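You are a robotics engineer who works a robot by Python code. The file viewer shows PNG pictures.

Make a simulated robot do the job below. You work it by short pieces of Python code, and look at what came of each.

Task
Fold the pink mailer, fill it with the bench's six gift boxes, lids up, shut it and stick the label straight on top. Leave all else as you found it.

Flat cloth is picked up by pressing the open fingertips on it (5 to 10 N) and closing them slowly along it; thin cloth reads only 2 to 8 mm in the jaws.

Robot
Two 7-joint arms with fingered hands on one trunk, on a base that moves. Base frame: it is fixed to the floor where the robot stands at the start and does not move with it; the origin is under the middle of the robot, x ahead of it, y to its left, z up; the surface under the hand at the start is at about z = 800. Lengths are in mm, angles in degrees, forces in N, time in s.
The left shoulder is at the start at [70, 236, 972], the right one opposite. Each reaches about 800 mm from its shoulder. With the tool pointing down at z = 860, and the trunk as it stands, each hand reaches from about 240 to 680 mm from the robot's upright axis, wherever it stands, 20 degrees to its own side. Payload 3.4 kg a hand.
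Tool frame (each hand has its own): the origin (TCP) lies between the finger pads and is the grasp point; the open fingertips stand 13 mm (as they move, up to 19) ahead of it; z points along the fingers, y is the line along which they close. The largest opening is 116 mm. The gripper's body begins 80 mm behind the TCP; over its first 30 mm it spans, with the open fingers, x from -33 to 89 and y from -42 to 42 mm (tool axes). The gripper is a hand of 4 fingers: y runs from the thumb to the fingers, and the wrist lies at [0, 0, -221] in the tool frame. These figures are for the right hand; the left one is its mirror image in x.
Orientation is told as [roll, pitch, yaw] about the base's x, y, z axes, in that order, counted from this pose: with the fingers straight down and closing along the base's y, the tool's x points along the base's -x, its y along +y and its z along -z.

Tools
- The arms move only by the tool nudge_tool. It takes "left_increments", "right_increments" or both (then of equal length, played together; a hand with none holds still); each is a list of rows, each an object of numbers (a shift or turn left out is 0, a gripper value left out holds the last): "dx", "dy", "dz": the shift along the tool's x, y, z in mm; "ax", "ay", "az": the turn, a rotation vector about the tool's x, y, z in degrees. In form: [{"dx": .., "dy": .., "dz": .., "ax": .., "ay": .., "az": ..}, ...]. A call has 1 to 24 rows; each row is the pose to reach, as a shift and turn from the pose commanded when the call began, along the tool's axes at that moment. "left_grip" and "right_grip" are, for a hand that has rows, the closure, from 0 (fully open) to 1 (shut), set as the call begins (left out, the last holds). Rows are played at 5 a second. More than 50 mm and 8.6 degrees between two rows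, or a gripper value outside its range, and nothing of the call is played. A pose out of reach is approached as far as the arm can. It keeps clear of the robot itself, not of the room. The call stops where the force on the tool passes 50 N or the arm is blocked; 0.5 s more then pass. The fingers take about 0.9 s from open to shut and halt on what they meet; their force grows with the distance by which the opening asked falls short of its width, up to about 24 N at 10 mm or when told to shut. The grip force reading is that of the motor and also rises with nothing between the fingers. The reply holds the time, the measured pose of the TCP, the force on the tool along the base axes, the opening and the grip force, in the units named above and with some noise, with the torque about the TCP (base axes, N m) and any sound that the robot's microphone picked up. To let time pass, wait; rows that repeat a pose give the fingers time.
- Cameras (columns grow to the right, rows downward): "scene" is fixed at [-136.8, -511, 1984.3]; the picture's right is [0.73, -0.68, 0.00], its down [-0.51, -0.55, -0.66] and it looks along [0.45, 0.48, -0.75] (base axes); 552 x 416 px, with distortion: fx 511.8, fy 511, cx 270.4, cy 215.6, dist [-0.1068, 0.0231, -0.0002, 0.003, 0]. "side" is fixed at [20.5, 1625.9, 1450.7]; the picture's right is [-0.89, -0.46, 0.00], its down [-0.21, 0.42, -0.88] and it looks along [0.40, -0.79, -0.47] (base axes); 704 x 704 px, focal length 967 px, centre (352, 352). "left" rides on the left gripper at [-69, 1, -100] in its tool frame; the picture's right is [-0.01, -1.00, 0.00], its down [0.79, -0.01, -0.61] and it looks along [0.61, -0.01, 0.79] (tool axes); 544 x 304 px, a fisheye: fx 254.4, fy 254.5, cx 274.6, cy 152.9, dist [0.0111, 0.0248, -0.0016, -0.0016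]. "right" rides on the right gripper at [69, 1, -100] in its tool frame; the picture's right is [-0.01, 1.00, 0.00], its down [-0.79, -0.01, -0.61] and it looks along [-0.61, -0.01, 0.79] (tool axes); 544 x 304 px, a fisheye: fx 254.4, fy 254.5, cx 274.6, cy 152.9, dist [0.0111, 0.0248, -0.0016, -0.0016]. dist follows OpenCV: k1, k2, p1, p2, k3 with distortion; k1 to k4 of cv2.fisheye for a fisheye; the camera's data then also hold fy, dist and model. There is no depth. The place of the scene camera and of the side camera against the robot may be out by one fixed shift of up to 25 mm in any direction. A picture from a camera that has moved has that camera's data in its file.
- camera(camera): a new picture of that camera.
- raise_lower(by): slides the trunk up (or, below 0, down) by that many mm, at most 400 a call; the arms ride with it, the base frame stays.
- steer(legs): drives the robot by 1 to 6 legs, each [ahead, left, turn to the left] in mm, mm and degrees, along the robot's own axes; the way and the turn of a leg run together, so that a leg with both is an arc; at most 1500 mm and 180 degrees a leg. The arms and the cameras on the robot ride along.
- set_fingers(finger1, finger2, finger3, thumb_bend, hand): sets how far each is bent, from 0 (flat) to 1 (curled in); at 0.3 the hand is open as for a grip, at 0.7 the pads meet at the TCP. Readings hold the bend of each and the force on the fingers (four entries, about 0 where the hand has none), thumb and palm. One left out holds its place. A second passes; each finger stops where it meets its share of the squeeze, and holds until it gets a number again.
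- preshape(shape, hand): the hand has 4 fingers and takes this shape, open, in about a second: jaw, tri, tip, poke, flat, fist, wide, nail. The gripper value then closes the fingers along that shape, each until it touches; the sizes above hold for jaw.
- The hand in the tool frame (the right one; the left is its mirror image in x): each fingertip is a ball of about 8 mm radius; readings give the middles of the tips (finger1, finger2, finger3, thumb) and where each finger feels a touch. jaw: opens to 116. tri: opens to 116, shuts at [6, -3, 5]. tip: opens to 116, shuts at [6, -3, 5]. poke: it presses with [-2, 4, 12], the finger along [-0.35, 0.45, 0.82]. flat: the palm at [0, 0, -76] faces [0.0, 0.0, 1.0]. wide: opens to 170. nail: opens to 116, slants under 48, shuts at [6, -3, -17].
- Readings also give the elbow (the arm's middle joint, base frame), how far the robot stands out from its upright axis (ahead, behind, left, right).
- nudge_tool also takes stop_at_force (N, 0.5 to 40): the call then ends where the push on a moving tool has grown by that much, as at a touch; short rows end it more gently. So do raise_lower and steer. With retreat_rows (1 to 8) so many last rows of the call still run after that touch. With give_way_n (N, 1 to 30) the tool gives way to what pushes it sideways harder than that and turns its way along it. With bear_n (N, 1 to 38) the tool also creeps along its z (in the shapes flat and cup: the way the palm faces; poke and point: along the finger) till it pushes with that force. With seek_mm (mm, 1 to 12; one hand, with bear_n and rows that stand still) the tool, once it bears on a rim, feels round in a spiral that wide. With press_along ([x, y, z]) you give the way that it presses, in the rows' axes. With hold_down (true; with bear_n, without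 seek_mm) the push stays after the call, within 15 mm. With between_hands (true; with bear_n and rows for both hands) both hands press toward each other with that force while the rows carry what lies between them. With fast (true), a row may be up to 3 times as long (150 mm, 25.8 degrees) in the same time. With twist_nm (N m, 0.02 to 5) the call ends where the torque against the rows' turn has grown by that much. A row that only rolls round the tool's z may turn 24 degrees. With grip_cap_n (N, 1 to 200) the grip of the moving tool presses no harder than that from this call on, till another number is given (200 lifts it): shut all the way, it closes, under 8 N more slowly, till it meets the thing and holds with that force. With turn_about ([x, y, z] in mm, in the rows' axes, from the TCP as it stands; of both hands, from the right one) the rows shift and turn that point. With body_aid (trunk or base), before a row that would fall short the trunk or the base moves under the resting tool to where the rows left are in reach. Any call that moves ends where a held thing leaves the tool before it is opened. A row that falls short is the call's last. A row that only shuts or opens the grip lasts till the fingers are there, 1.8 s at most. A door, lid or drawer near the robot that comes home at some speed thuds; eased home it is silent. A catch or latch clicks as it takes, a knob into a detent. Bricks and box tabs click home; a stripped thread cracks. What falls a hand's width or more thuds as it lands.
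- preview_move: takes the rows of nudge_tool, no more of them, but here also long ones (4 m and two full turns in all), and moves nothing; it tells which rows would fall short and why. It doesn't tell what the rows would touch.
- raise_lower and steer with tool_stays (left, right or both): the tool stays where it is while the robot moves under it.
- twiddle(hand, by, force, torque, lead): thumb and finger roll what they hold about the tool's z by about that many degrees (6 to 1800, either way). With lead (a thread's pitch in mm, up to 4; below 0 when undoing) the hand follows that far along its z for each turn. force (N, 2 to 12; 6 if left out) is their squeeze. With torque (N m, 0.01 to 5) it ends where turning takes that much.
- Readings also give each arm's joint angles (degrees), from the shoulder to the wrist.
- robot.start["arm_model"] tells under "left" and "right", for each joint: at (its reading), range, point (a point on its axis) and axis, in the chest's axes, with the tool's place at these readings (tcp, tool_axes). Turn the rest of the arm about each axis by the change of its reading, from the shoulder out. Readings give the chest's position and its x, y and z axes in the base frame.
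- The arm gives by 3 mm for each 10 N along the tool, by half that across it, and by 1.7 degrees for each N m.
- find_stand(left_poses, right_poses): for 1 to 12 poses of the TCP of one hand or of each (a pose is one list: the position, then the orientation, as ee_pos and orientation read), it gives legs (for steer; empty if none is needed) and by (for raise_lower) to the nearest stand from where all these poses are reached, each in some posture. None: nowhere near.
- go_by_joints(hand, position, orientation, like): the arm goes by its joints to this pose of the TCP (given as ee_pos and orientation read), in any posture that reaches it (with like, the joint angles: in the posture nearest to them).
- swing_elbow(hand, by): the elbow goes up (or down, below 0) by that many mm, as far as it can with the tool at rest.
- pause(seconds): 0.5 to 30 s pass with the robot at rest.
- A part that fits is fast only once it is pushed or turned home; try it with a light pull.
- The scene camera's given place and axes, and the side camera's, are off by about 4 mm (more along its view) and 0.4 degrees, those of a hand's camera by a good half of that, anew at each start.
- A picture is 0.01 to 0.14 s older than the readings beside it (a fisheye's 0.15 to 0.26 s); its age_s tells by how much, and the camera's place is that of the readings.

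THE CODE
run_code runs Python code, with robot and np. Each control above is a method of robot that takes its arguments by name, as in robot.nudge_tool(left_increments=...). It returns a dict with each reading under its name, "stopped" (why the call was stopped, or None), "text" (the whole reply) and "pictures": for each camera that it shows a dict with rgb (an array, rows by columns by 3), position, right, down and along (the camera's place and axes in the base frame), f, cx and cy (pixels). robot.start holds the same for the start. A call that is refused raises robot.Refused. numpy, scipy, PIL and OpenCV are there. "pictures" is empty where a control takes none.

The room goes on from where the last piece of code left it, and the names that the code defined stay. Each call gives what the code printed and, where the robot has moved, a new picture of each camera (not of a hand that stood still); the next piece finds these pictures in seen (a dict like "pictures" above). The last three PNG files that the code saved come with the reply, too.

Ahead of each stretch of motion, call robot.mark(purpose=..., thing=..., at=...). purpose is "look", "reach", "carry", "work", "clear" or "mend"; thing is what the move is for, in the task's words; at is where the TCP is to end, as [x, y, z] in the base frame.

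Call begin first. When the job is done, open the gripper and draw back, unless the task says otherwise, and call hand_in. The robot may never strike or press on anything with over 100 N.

Request:
begin()

```text
The code runs in /workdir/runs/start0.
t: 0.0
left_ee_pos: [347.5, 384.9, 948.3]
left_orientation: [0.0, 0.0, 0.0]
left_force: [-0.3, 0.1, 0.0]
left_torque: [0.01, 0.03, 0.01]
left_gripper_width: 115.7
left_finger_force: 0.0
left_shape: jaw
left_bend: [0.3, 0.3, 0.3, 0.3]
left_finger forces: [0.1, 0.0, 0.1, 0.0, 0.1, 0.1]
left_fingertips: [[-18.8, 66.4, 5.9], [18.5, 66.5, 5.1], [19.2, -65.6, 5.2], [-18.9, -66.2, 5.1]]
left_joint angles: [7.0, 105.2, 21.9, 112.4, 116.3, -109.6, 119.1]
left_elbow: [85.1, 496.5, 1058.4]
right_ee_pos: [499.7, 31.3, 1030.6]
right_orientation: [0.0, 0.1, 0.0]
right_force: [0.5, 0.4, 0.3]
right_torque: [-0.04, 0.03, -0.02]
right_gripper_width: 116.0
right_finger_force: 0.1
right_shape: jaw
right_bend: [0.3, 0.3, 0.3, 0.3]
right_finger forces: [0.0, 0.1, 0.0, 0.1, 0.0, 0.0]
right_fingertips: [[18.9, 66.3, 4.6], [-18.7, 65.8, 4.8], [-19.2, -65.8, 4.9], [18.4, -65.6, 5.2]]
right_joint angles: [126.8, -15.2, -104.3, 24.0, -53.0, 112.6, 132.3]
right_elbow: [279.5, -135.2, 1118.3]
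trunk travel left (down, up): [-479.0, 461.0]
robot x, y, heading: [1.3, -0.0, -0.1]
stands out: [550.0, 263.0, 570.0, 299.0]
chest position: [2.2, 2.0, 971.6]
chest axes: [[1.0, 0.0, -0.0022], [0.0, 1.0, -0.0018], [0.0022, 0.0018, 1.0]]
at 0 s; pictures: scene, right, left, side
```

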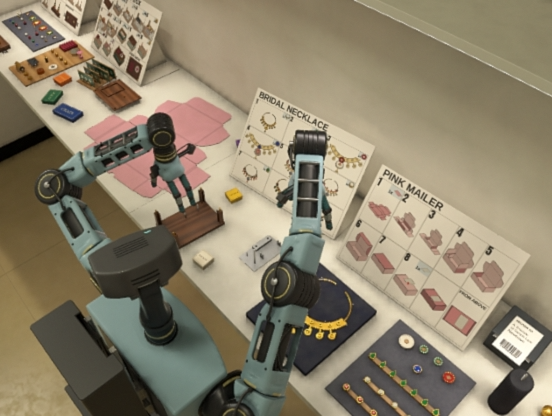

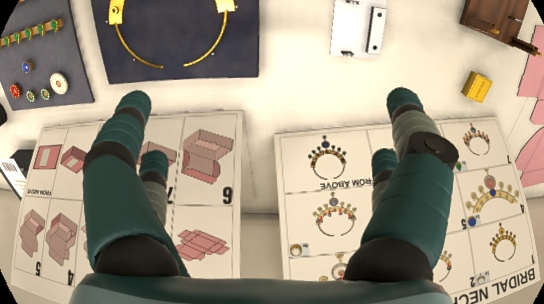

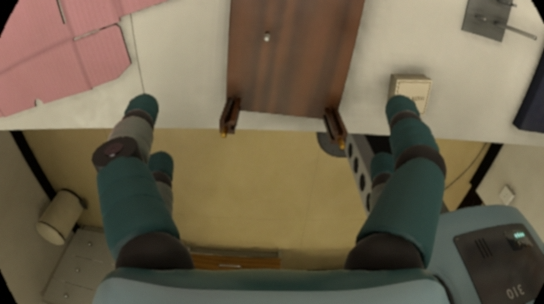

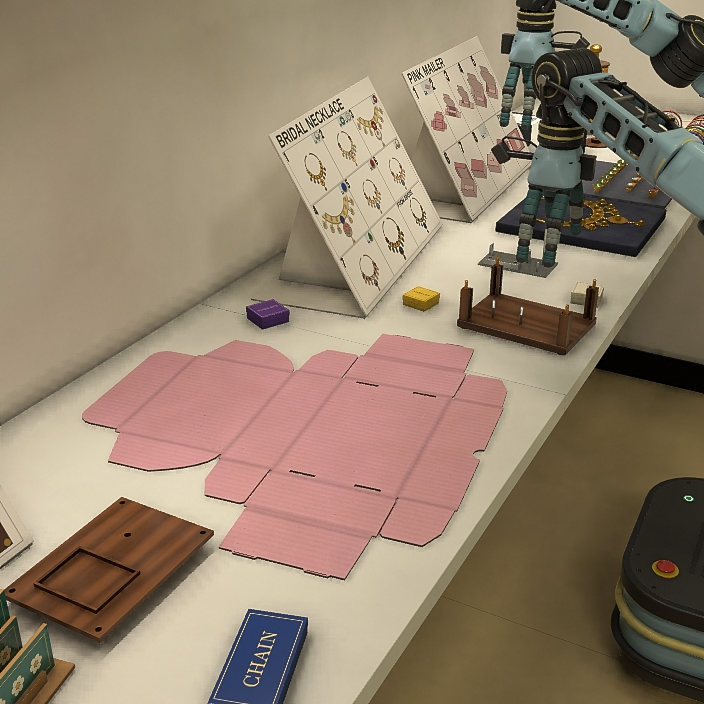

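```python
import numpy as np, cv2, json
from PIL import Image
print(robot.start.keys())
P=robot.start['pictures']
for k,v in P.items():
    print(k,{a:(b if a!='rgb' else b.shape) for a,b in v.items()})
print(robot.start['arm_model'])
def up(img,box,s,name):
    x0,y0,x1,y1=box
    c=img[y0:y1,x0:x1]
    c=cv2.resize(c,None,fx=s,fy=s,interpolation=cv2.INTER_CUBIC)
    Image.fromarray(c).save(name)
up(P['scene']['rgb'],(330,150,552,400),5,'a.png')
up(P['scene']['rgb'],(0,0,280,290),4,'b.png')
up(P['right']['rgb'],(0,90,272,304),5,'c.png')
```

```text
dict_keys(['stopped', 'text', 't', 'left_ee_pos', 'left_orientation', 'left_force', 'left_torque', 'left_gripper_width', 'left_finger_force', 'left_shape', 'left_bend', 'left_finger forces', 'left_fingertips', 'left_joint angles', 'left_elbow', 'right_ee_pos', 'right_orientation', 'right_force', 'right_torque', 'right_gripper_width', 'right_finger_force', 'right_shape', 'right_bend', 'right_finger forces', 'right_fingertips', 'right_joint angles', 'right_elbow', 'trunk travel left (down, up)', 'robot x, y, heading', 'stands out', 'chest position', 'chest axes', 'pictures', 'arm_model'])
scene {'position': array([-136.8, -511. , 1984.3]), 'right': array([ 0.7329, -0.6803,  0.    ]), 'down': array([-0.5104, -0.5499, -0.6612]), 'along': array([ 0.4498,  0.4846, -0.7502]), 'f': 511.8, 'cx': 270.4, 'cy': 215.6, 'fy': 511.0, 'dist': array([-0.1068,  0.0231, -0.0002,  0.003 ,  0.    ]), 'model': 'radial', 'age_s': 0.077, 'rgb': (416, 552, 3)}
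right {'position': array([ 431.4,   31.3, 1131.2]), 'right': array([ 1.01e-02,  1.00e+00, -8.00e-04]), 'down': array([ 0.7965, -0.0076,  0.6046]), 'along': array([ 0.6045, -0.0068, -0.7965]), 'f': 254.4, 'cx': 274.6, 'cy': 152.9, 'fy': 254.5, 'dist': array([ 0.0111,  0.0248, -0.0016, -0.0016]), 'model': 'fisheye', 'age_s': 0.198, 'rgb': (304, 544, 3)}
left {'position': array([ 417. ,  385.3, 1049.2]), 'right': array([ 1.160e-02, -9.999e-01, -7.000e-04]), 'down': array([-0.7949, -0.0097,  0.6066]), 'along': array([-0.6066, -0.0065, -0.795 ]), 'f': 254.4, 'cx': 274.6, 'cy': 152.9, 'fy': 254.5, 'dist': array([ 0.0111,  0.0248, -0.0016, -0.0016]), 'model': 'fisheye', 'age_s': 0.198, 'rgb': (304, 544, 3)}
side {'position': array([  20.5, 1625.9, 1450.7]), 'right': array([-0.8902, -0.4555,  0.    ]), 'down': array([-0.2134,  0.4171, -0.8835]), 'along': array([ 0.4025, -0.7865, -0.4685]), 'f': 967.1, 'cx': 352.0, 'cy': 352.0, 'age_s': 0.081, 'rgb': (704, 704, 3)}
{'left': {'at': [7.03, 105.19, 21.89, 112.39, 116.33, -109.61, 119.11], 'range': [[-66.0, 170.0], [-23.0, 147.0], [-147.0, 147.0], [2.0, 144.0], [-164.0, 164.0], [-115.0, 115.0], [-172.0, 172.0]], 'point': [[67.8, 167.4, 0.6], [67.8, 234.3, 0.7], [65.1, 313.5, 22.1], [84.0, 495.3, 85.8], [172.5, 475.3, 130.6], [342.2, 380.6, 200.2], [342.4, 380.8, 145.2]], 'axis': [[0.0, -1.0, -0.0018], [0.9922, -0.0002, 0.1247], [0.0327, -0.9646, -0.2617], [0.4816, 0.2447, -0.8416], [-0.8222, 0.4586, -0.3372], [-0.4856, -0.8742, -0.0049], [-0.0038, -0.0035, 1.0]], 'slides': [False, False, False, False, False, False, False], 'tcp': [343.1, 381.4, -21.2], 'tool_axes': [[-1.0, -0.001, -0.0038], [-0.001, 1.0, 0.0035], [0.0038, 0.0035, -1.0]]}, 'right': {'at': [126.82, -15.22, -104.33, 24.03, -52.96, 112.59, 132.26], 'range': [[-66.0, 170.0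], [-23.0, 147.0], [-147.0, 147.0], [2.0, 144.0], [-164.0, 164.0], [-115.0, 115.0], [-172.0, 172.0]], 'point': [[67.8, -171.0, -0.1], [67.8, -237.9, -0.2], [131.1, -216.4, 47.4], [277.2, -139.5, 148.6], [353.8, -100.8, 202.2], [494.6, 27.2, 282.2], [494.8, 27.3, 227.2]], 'axis': [[0.0, -1.0, -0.0018], [0.6011, 0.0015, -0.7992], [0.7711, 0.2615, 0.5805], [-0.6344, 0.2375, 0.7357], [0.682, 0.6199, 0.388], [-0.6726, 0.74, 0.0], [0.0031, 0.0029, -1.0]], 'slides': [False, False, False, False, False, False, False], 'tcp': [495.3, 27.8, 60.8], 'tool_axes': [[-1.0, -0.0001, -0.0031], [-0.0001, 1.0, 0.0029], [0.0031, 0.0029, -1.0]]}}
at 0 s; pictures: a.png, b.png, c.png
```

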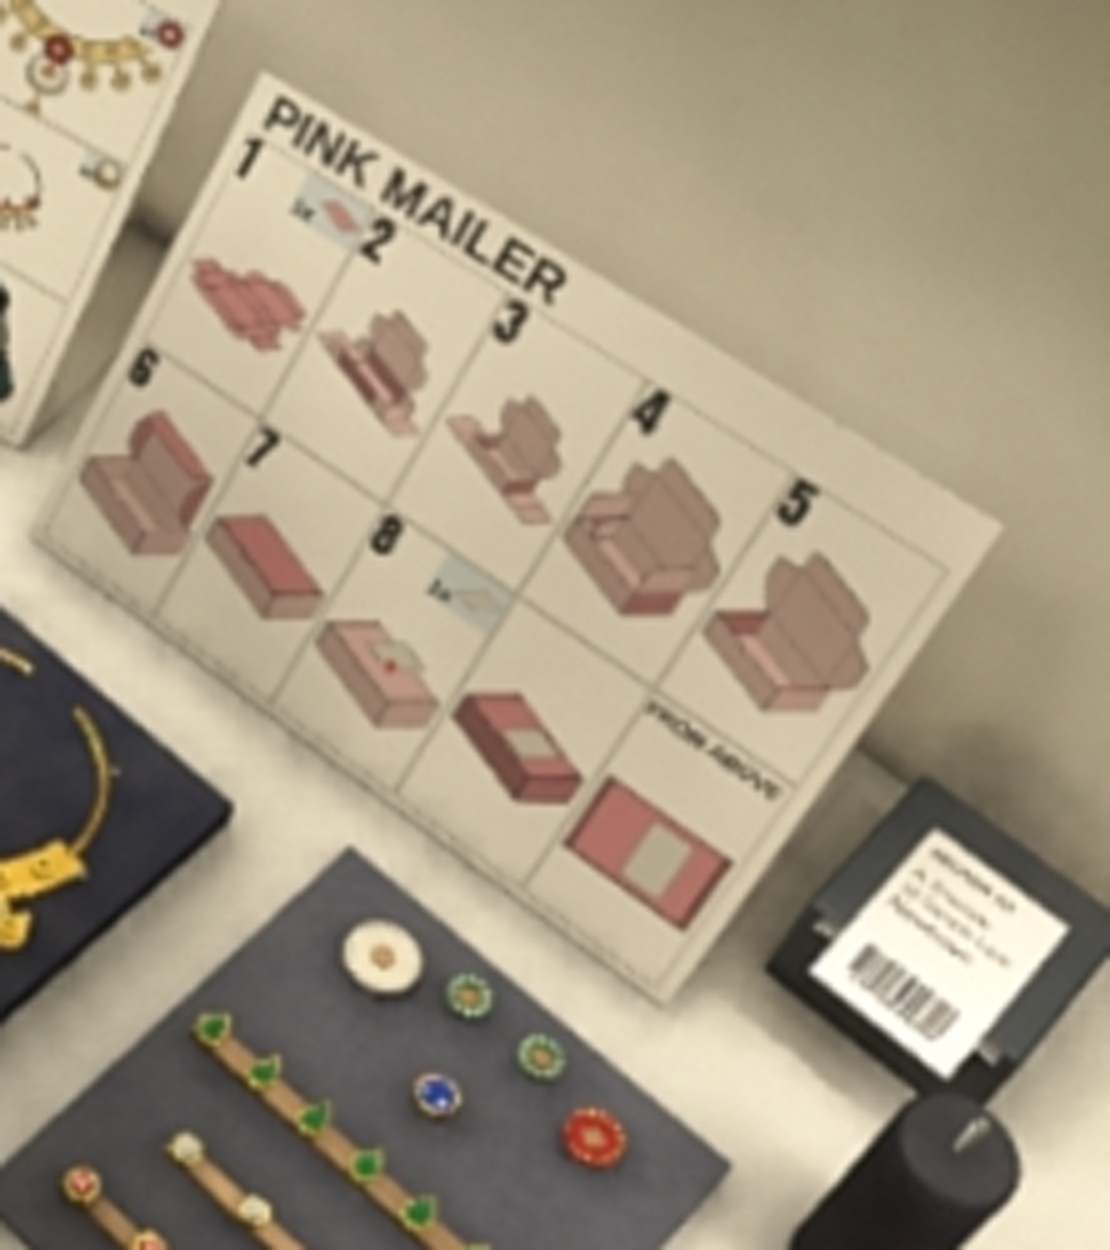

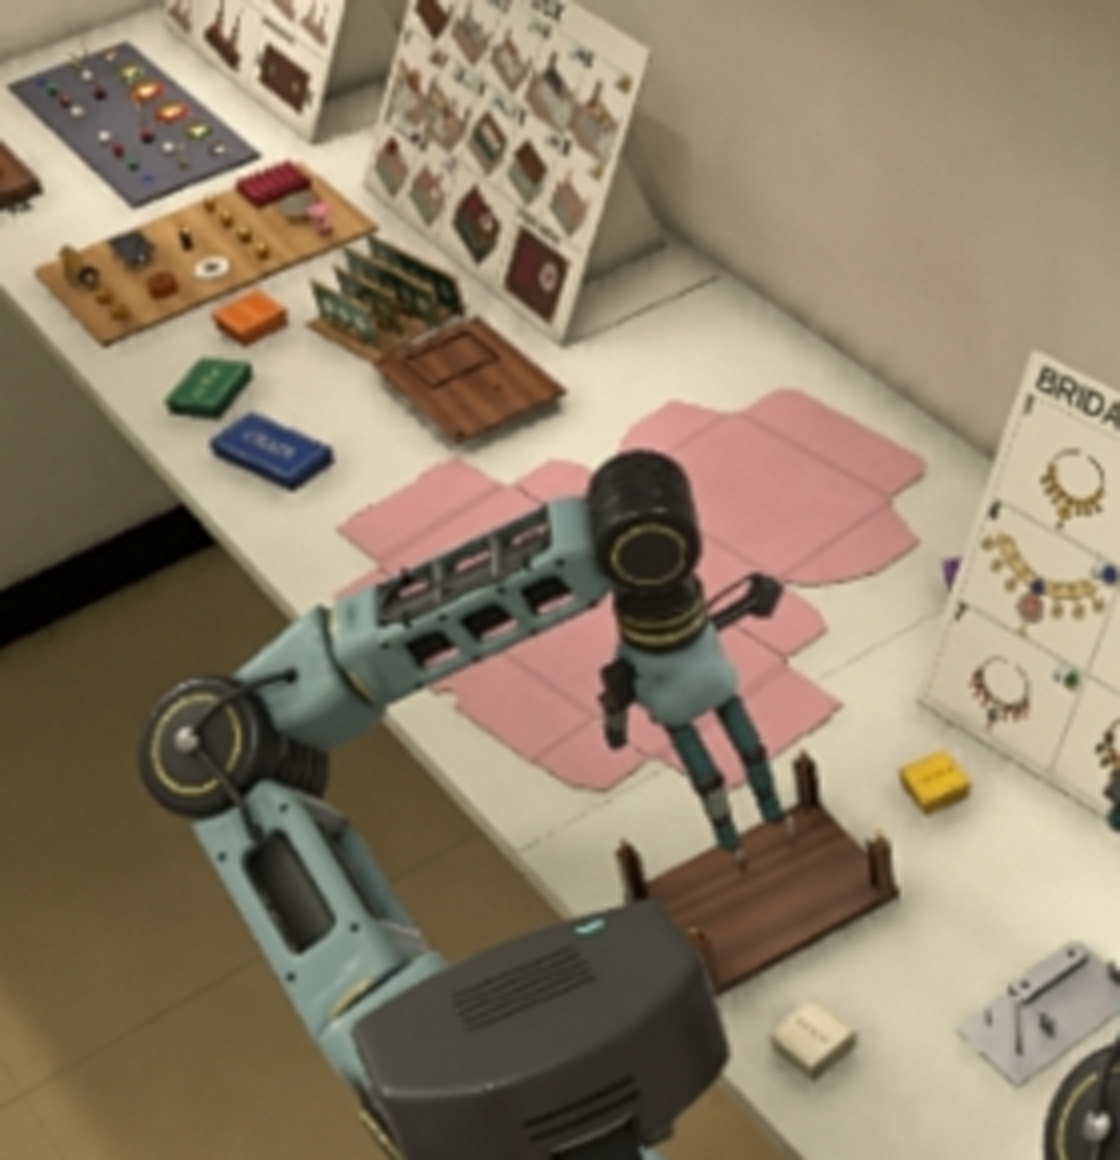

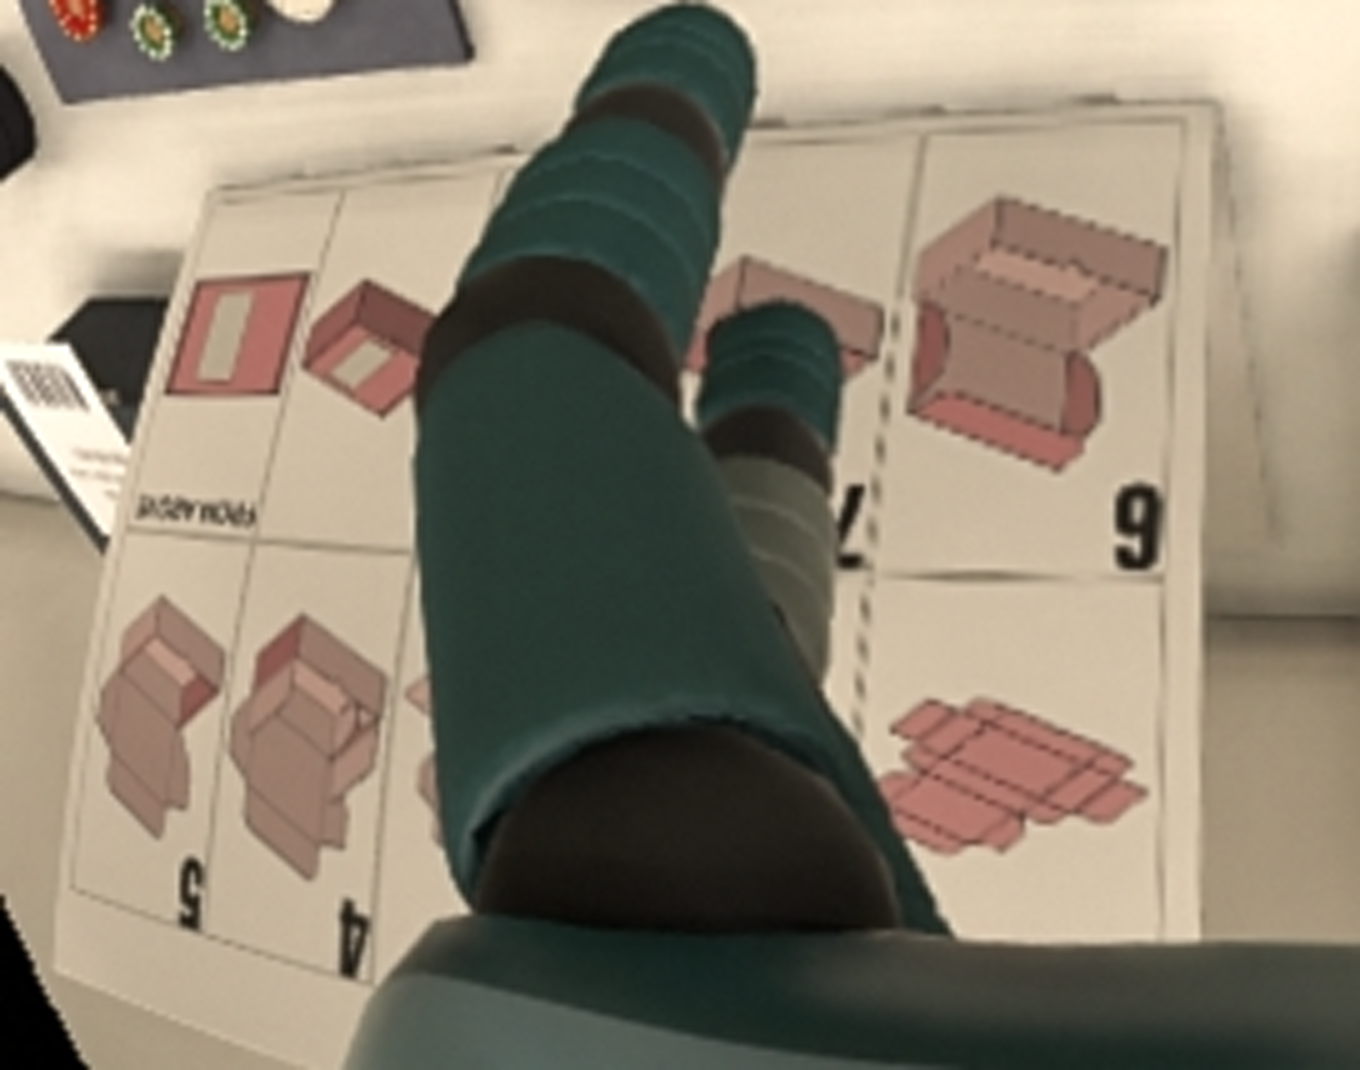

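```python
lib=r'''
import numpy as np, cv2
from PIL import Image
from scipy.spatial.transform import Rotation as Rot
def camR(c): return np.array([c['right'],c['down'],c['along']],float)
def proj(c,X):
    X=np.asarray(X,float); sh=X.shape[:-1]; X=X.reshape(-1,3)
    q=(X-c['position'])@camR(c).T
    fx=c['f']; fy=c.get('fy',fx); m=c.get('model')
    if m=='fisheye':
        r=np.hypot(q[:,0],q[:,1])+1e-9; th=np.arctan2(r,q[:,2]); k=c['dist']
        d=th*(1+k[0]*th**2+k[1]*th**4+k[2]*th**6+k[3]*th**8)
        x=q[:,0]/r*d; y=q[:,1]/r*d
        bad=th>1.5
        x[bad]=1e3
    else:
        x=q[:,0]/q[:,2]; y=q[:,1]/q[:,2]
        if m=='radial':
            k1,k2,p1,p2,k3=c['dist']; r2=x*x+y*y; s=1+k1*r2+k2*r2**2+k3*r2**3
            x,y=x*s+2*p1*x*y+p2*(r2+2*x*x), y*s+p1*(r2+2*y*y)+2*p2*x*y
    return np.stack([fx*x+c['cx'],fy*y+c['cy']],-1).reshape(sh+(2,))
def ray(c,uv):
    uv=np.asarray(uv,float).reshape(-1,2)
    fx=c['f']; fy=c.get('fy',fx); m=c.get('model')
    x=(uv[:,0]-c['cx'])/fx; y=(uv[:,1]-c['cy'])/fy
    if m=='fisheye':
        d=np.hypot(x,y)+1e-12; th=d.copy(); k=c['dist']
        for i in range(30): th=d/(1+k[0]*th**2+k[1]*th**4+k[2]*th**6+k[3]*th**8)
        v=np.stack([x/d*np.sin(th),y/d*np.sin(th),np.cos(th)],-1)
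    else:
        if m=='radial':
            K=np.array([[fx,0,c['cx']],[0,fy,c['cy']],[0,0,1]])
            p=cv2.undistortPoints(uv.reshape(-1,1,2),K,np.array(c['dist'])).reshape(-1,2); x,y=p[:,0],p[:,1]
        v=np.stack([x,y,np.ones_like(x)],-1)
    v=v@camR(c); return v/np.linalg.norm(v,axis=1,keepdims=True)
def onz(c,uv,z):
    v=ray(c,uv); t=(z-c['position'][2])/v[:,2]
    r=c['position']+v*t[:,None]
    return r[0] if np.ndim(uv)==1 else r
def onplane(c,uv,p,n):
    v=ray(c,uv); n=np.asarray(n,float); t=((np.asarray(p)-c['position'])@n)/(v@n)
    r=c['position']+v*t[:,None]
    return r[0] if np.ndim(uv)==1 else r
def tri(*obs):
    A=np.zeros((3,3)); b=np.zeros(3); L=[]
    for c,uv in obs:
        v=ray(c,uv)[0]; M=np.eye(3)-np.outer(v,v); A+=M; b+=M@c['position']; L.append((M,c['position']))
    X=np.linalg.solve(A,b)
    return X,[float(np.linalg.norm(M@(X-p))) for M,p in L]
def up(img,box,s,name,grid=0):
    x0,y0,x1,y1=box
    c=cv2.resize(np.ascontiguousarray(img[y0:y1,x0:x1]),None,fx=s,fy=s,interpolation=cv2.INTER_CUBIC)
    c=np.clip(c,0,255).astype(np.uint8)
    if grid:
        for u in range((x0//grid+1)*grid,x1,grid):
            X=int((u-x0+.5)*s); cv2.line(c,(X,0),(X,8),(0,0,255),1); cv2.putText(c,str(u),(X-12,20),0,.4,(0,0,255),1)
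        for v in range((y0//grid+1)*grid,y1,grid):
            Y=int((v-y0+.5)*s); cv2.line(c,(0,Y),(8,Y),(0,0,255),1); cv2.putText(c,str(v),(10,Y+4),0,.4,(0,0,255),1)
    if name: Image.fromarray(c).save(name)
    return c
def ortho(c,xr,yr,z,s,name=None,grid=50,img=None):
    # picture up = +x, left = +y
    W=int((yr[1]-yr[0])*s); H=int((xr[1]-xr[0])*s)
    jj,ii=np.meshgrid(np.arange(W),np.arange(H))
    X=np.stack([xr[1]-ii/s,yr[1]-jj/s,np.full(ii.shape,z,float)],-1)
    uv=proj(c,X).astype(np.float32)
    o=cv2.remap(c['rgb'] if img is None else img,uv[...,0],uv[...,1],cv2.INTER_CUBIC)
    o=np.clip(o,0,255).astype(np.uint8)
    if grid:
        g=o.copy()
        for x in range(int(np.ceil(xr[0]/grid)*grid),int(xr[1]),grid):
            i=int(round((xr[1]-x)*s)); cv2.line(g,(0,i),(W,i),(0,90,255),1); cv2.putText(o,str(x),(2,i-2),0,.4,(0,0,255),1);cv2.putText(g,str(x),(2,i-2),0,.4,(0,0,255),1)
        for y in range(int(np.ceil(yr[0]/grid)*grid),int(yr[1]),grid):
            j=int(round((yr[1]-y)*s)); cv2.line(g,(j,0),(j,H),(0,90,255),1); cv2.putText(o,str(y),(j+2,12),0,.4,(0,0,255),1);cv2.putText(g,str(y),(j+2,12),0,.4,(0,0,255),1)
        o=cv2.addWeighted(o,.75,g,.25,0)
    if name: Image.fromarray(o).save(name)
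    return o
'''
open('lib.py','w').write(lib); exec(lib)
def snap(name,n=1):
    ims=[]
    for i in range(n):
        r=robot.camera(camera=name); c=dict(r['pictures'][name]); ims.append(c['rgb'].astype(np.float32))
    c['rgb']=np.clip(np.mean(ims,0),0,255).astype(np.uint8); return c
S0={k:snap(k,4) for k in ['scene','side','left','right']}
print(robot.camera(camera='side')['text'][:300])
ortho(S0['side'],(250,950),(400,1150),801,1.6,'a.png')
ortho(S0['scene'],(200,1000),(-900,1700),800,0.7,'b.png',grid=100)
up(S0['side']['rgb'],(60,290,540,620),3,'c.png',20)
```

```text
taken
at 0 s; pictures: a.png, b.png, c.png
```

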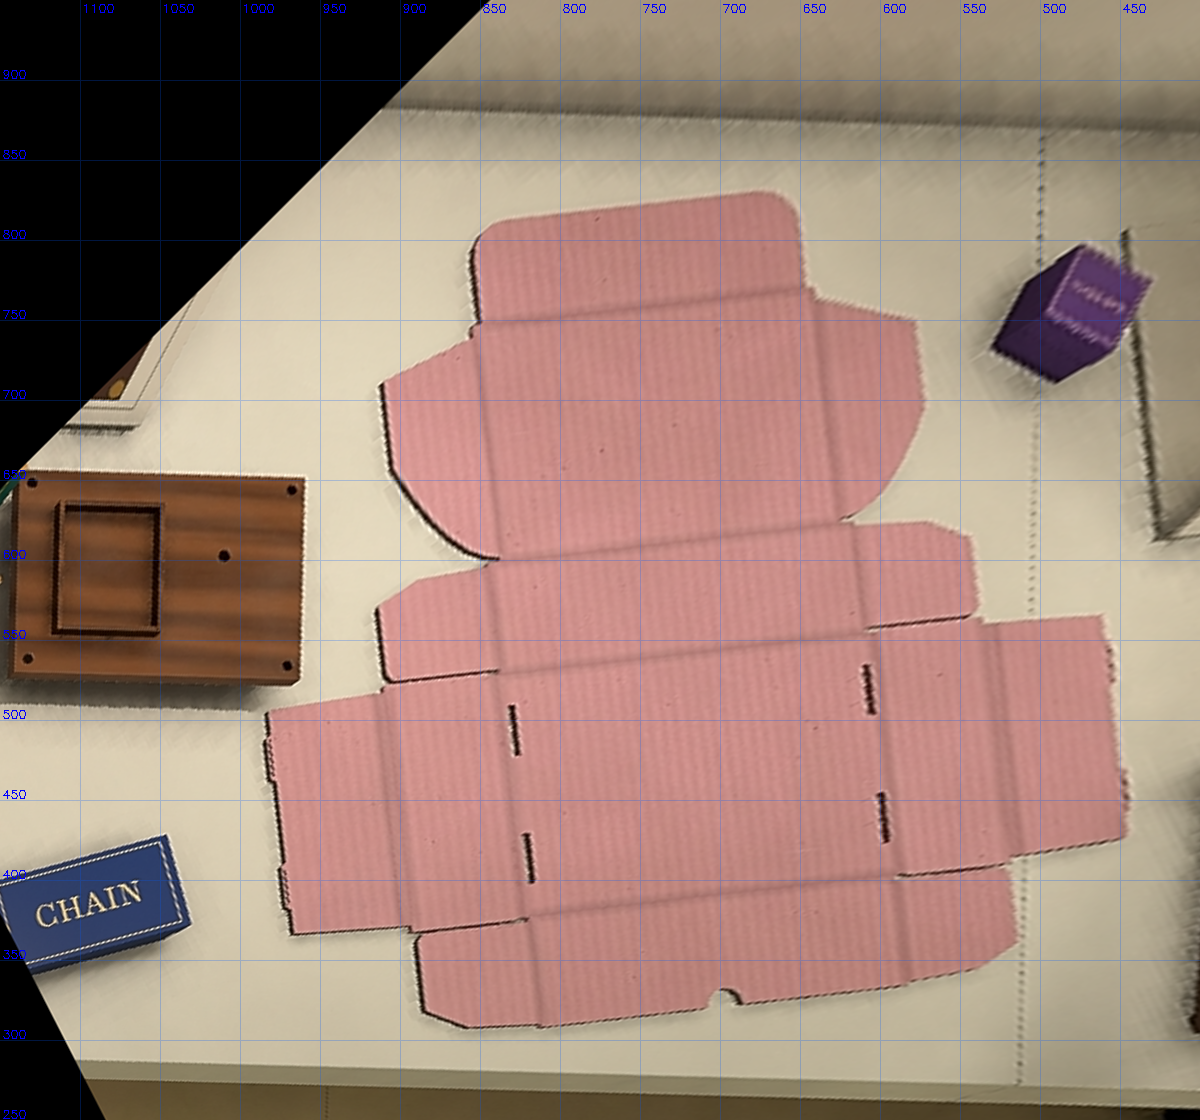

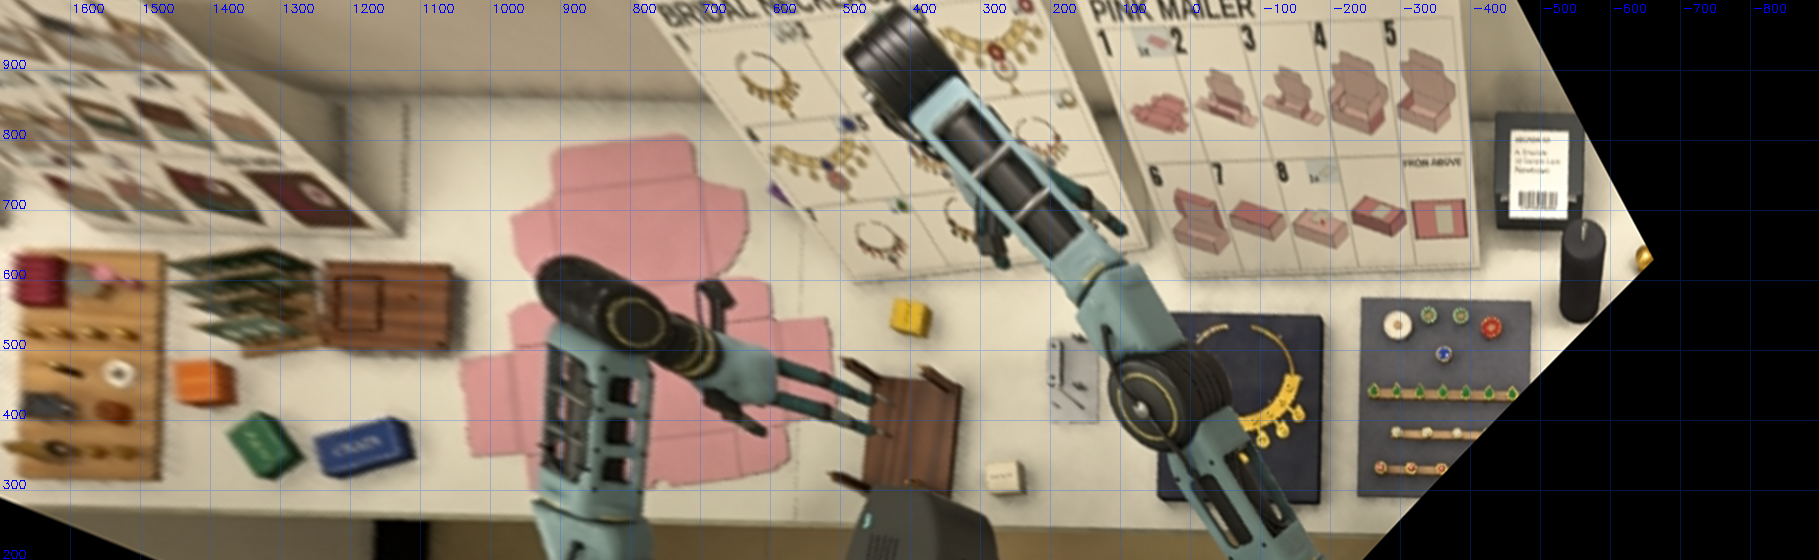

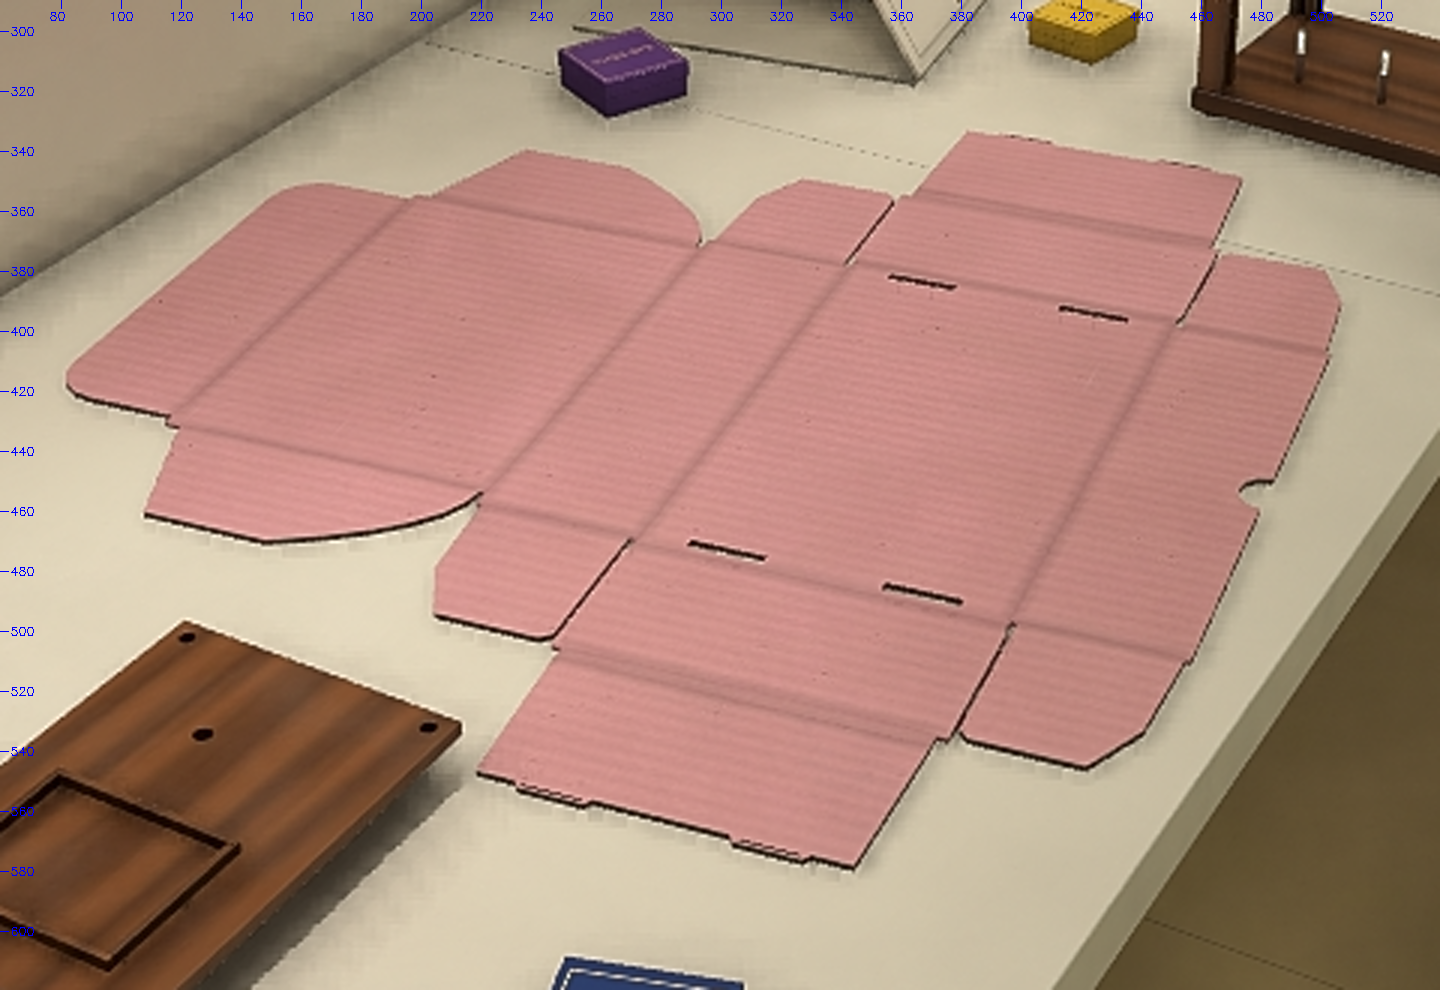

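```python
up(S0['left']['rgb'],(0,0,544,160),3,'a.png',20)
up(S0['right']['rgb'],(300,0,544,200),6,'b.png',20)
up(S0['side']['rgb'],(380,0,704,370),4,'c.png',20)
```

```text
at 0 s; pictures: a.png, b.png, c.png
```

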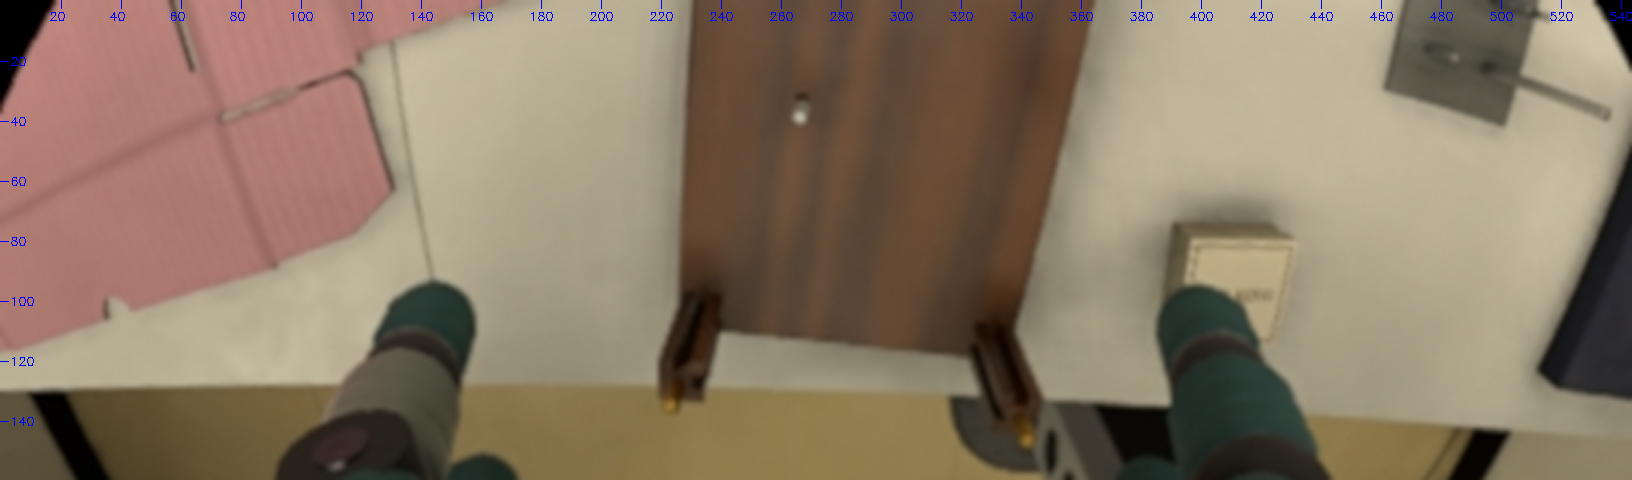

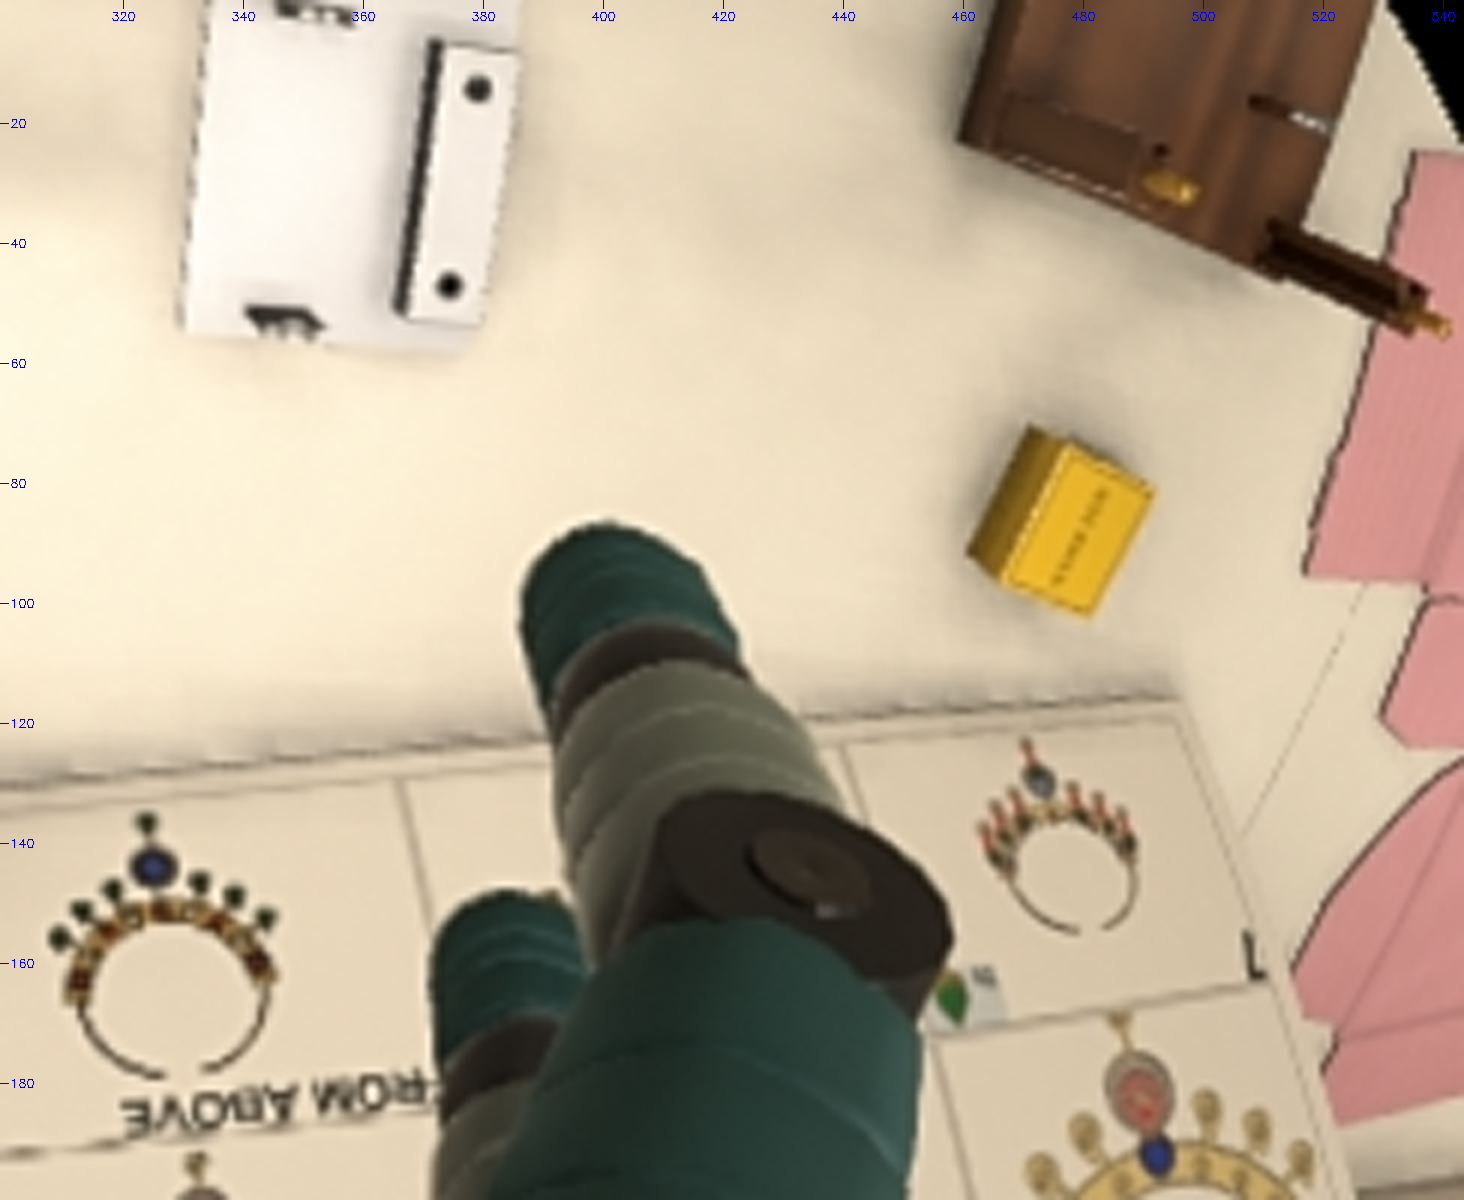

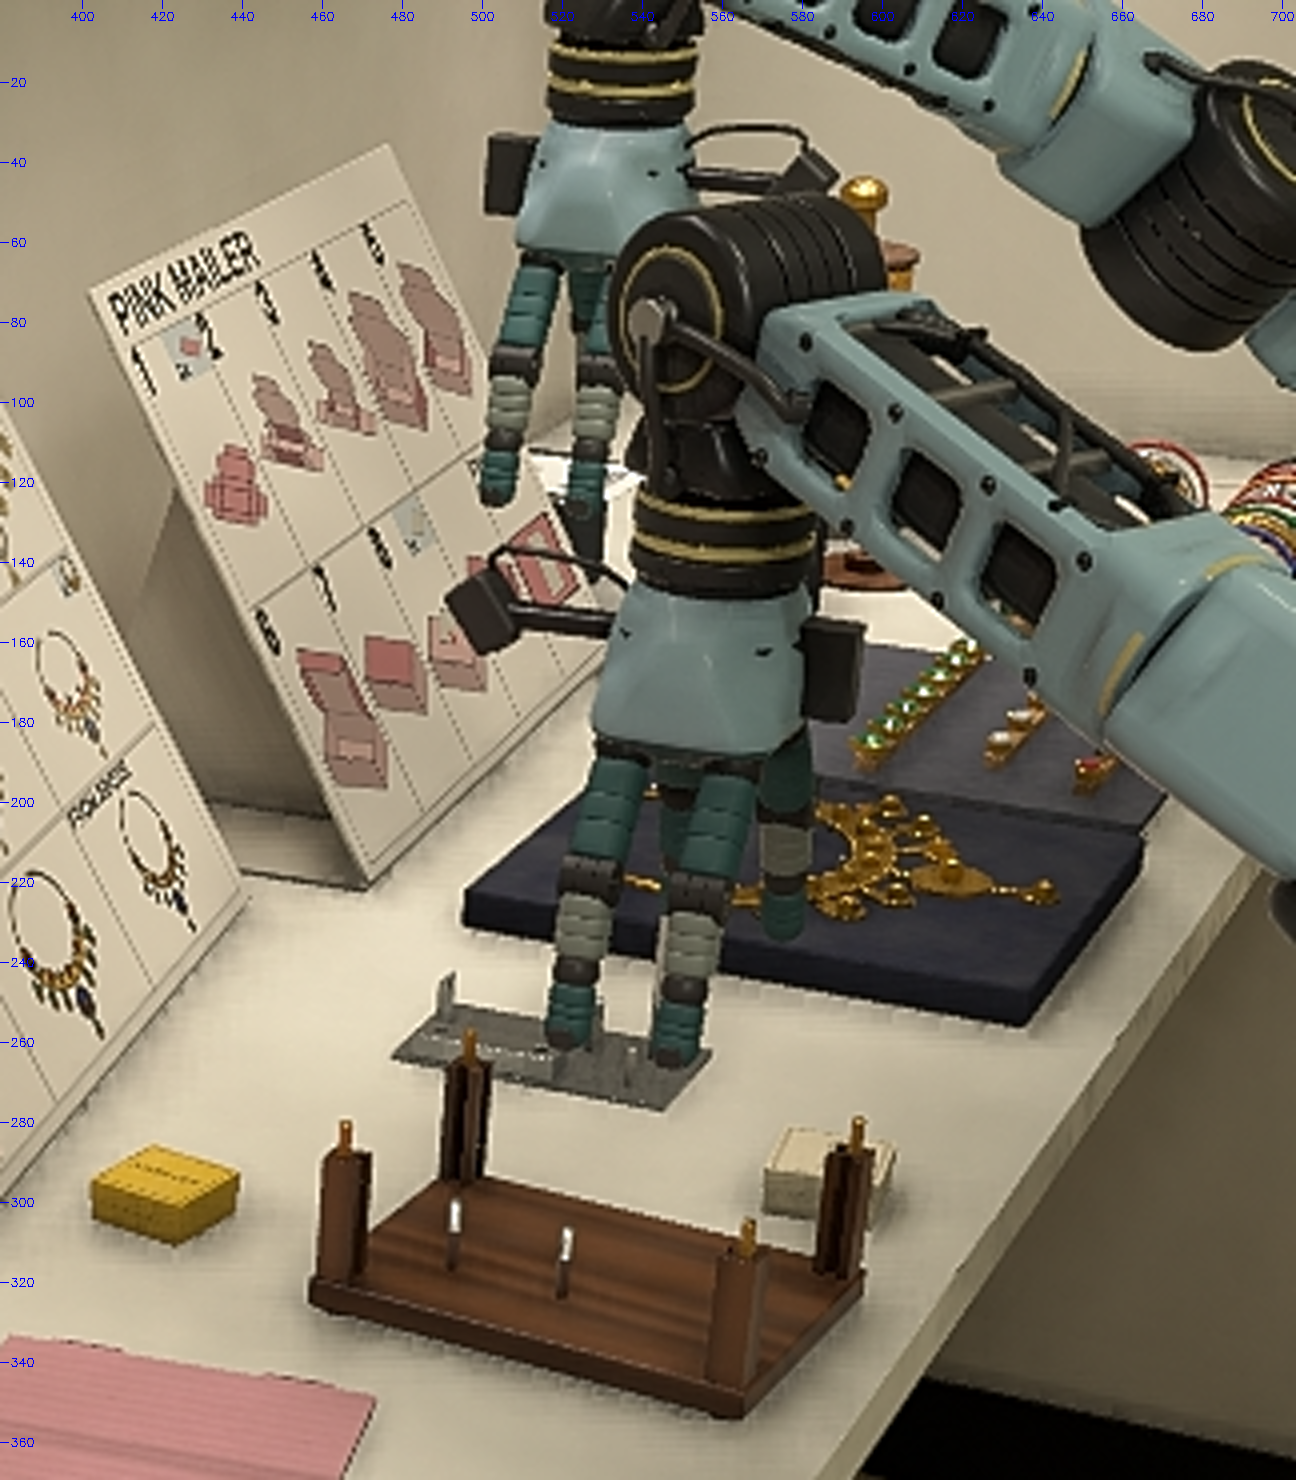

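```python
ims=[ortho(S0[k],(250,800),(0,800),801,1.0) for k in ['left','right','side','scene']]
Image.fromarray(np.vstack([np.hstack(ims[:2]),np.hstack(ims[2:])])).save('a.png')
```

```text
at 0 s; pictures: a.png
```

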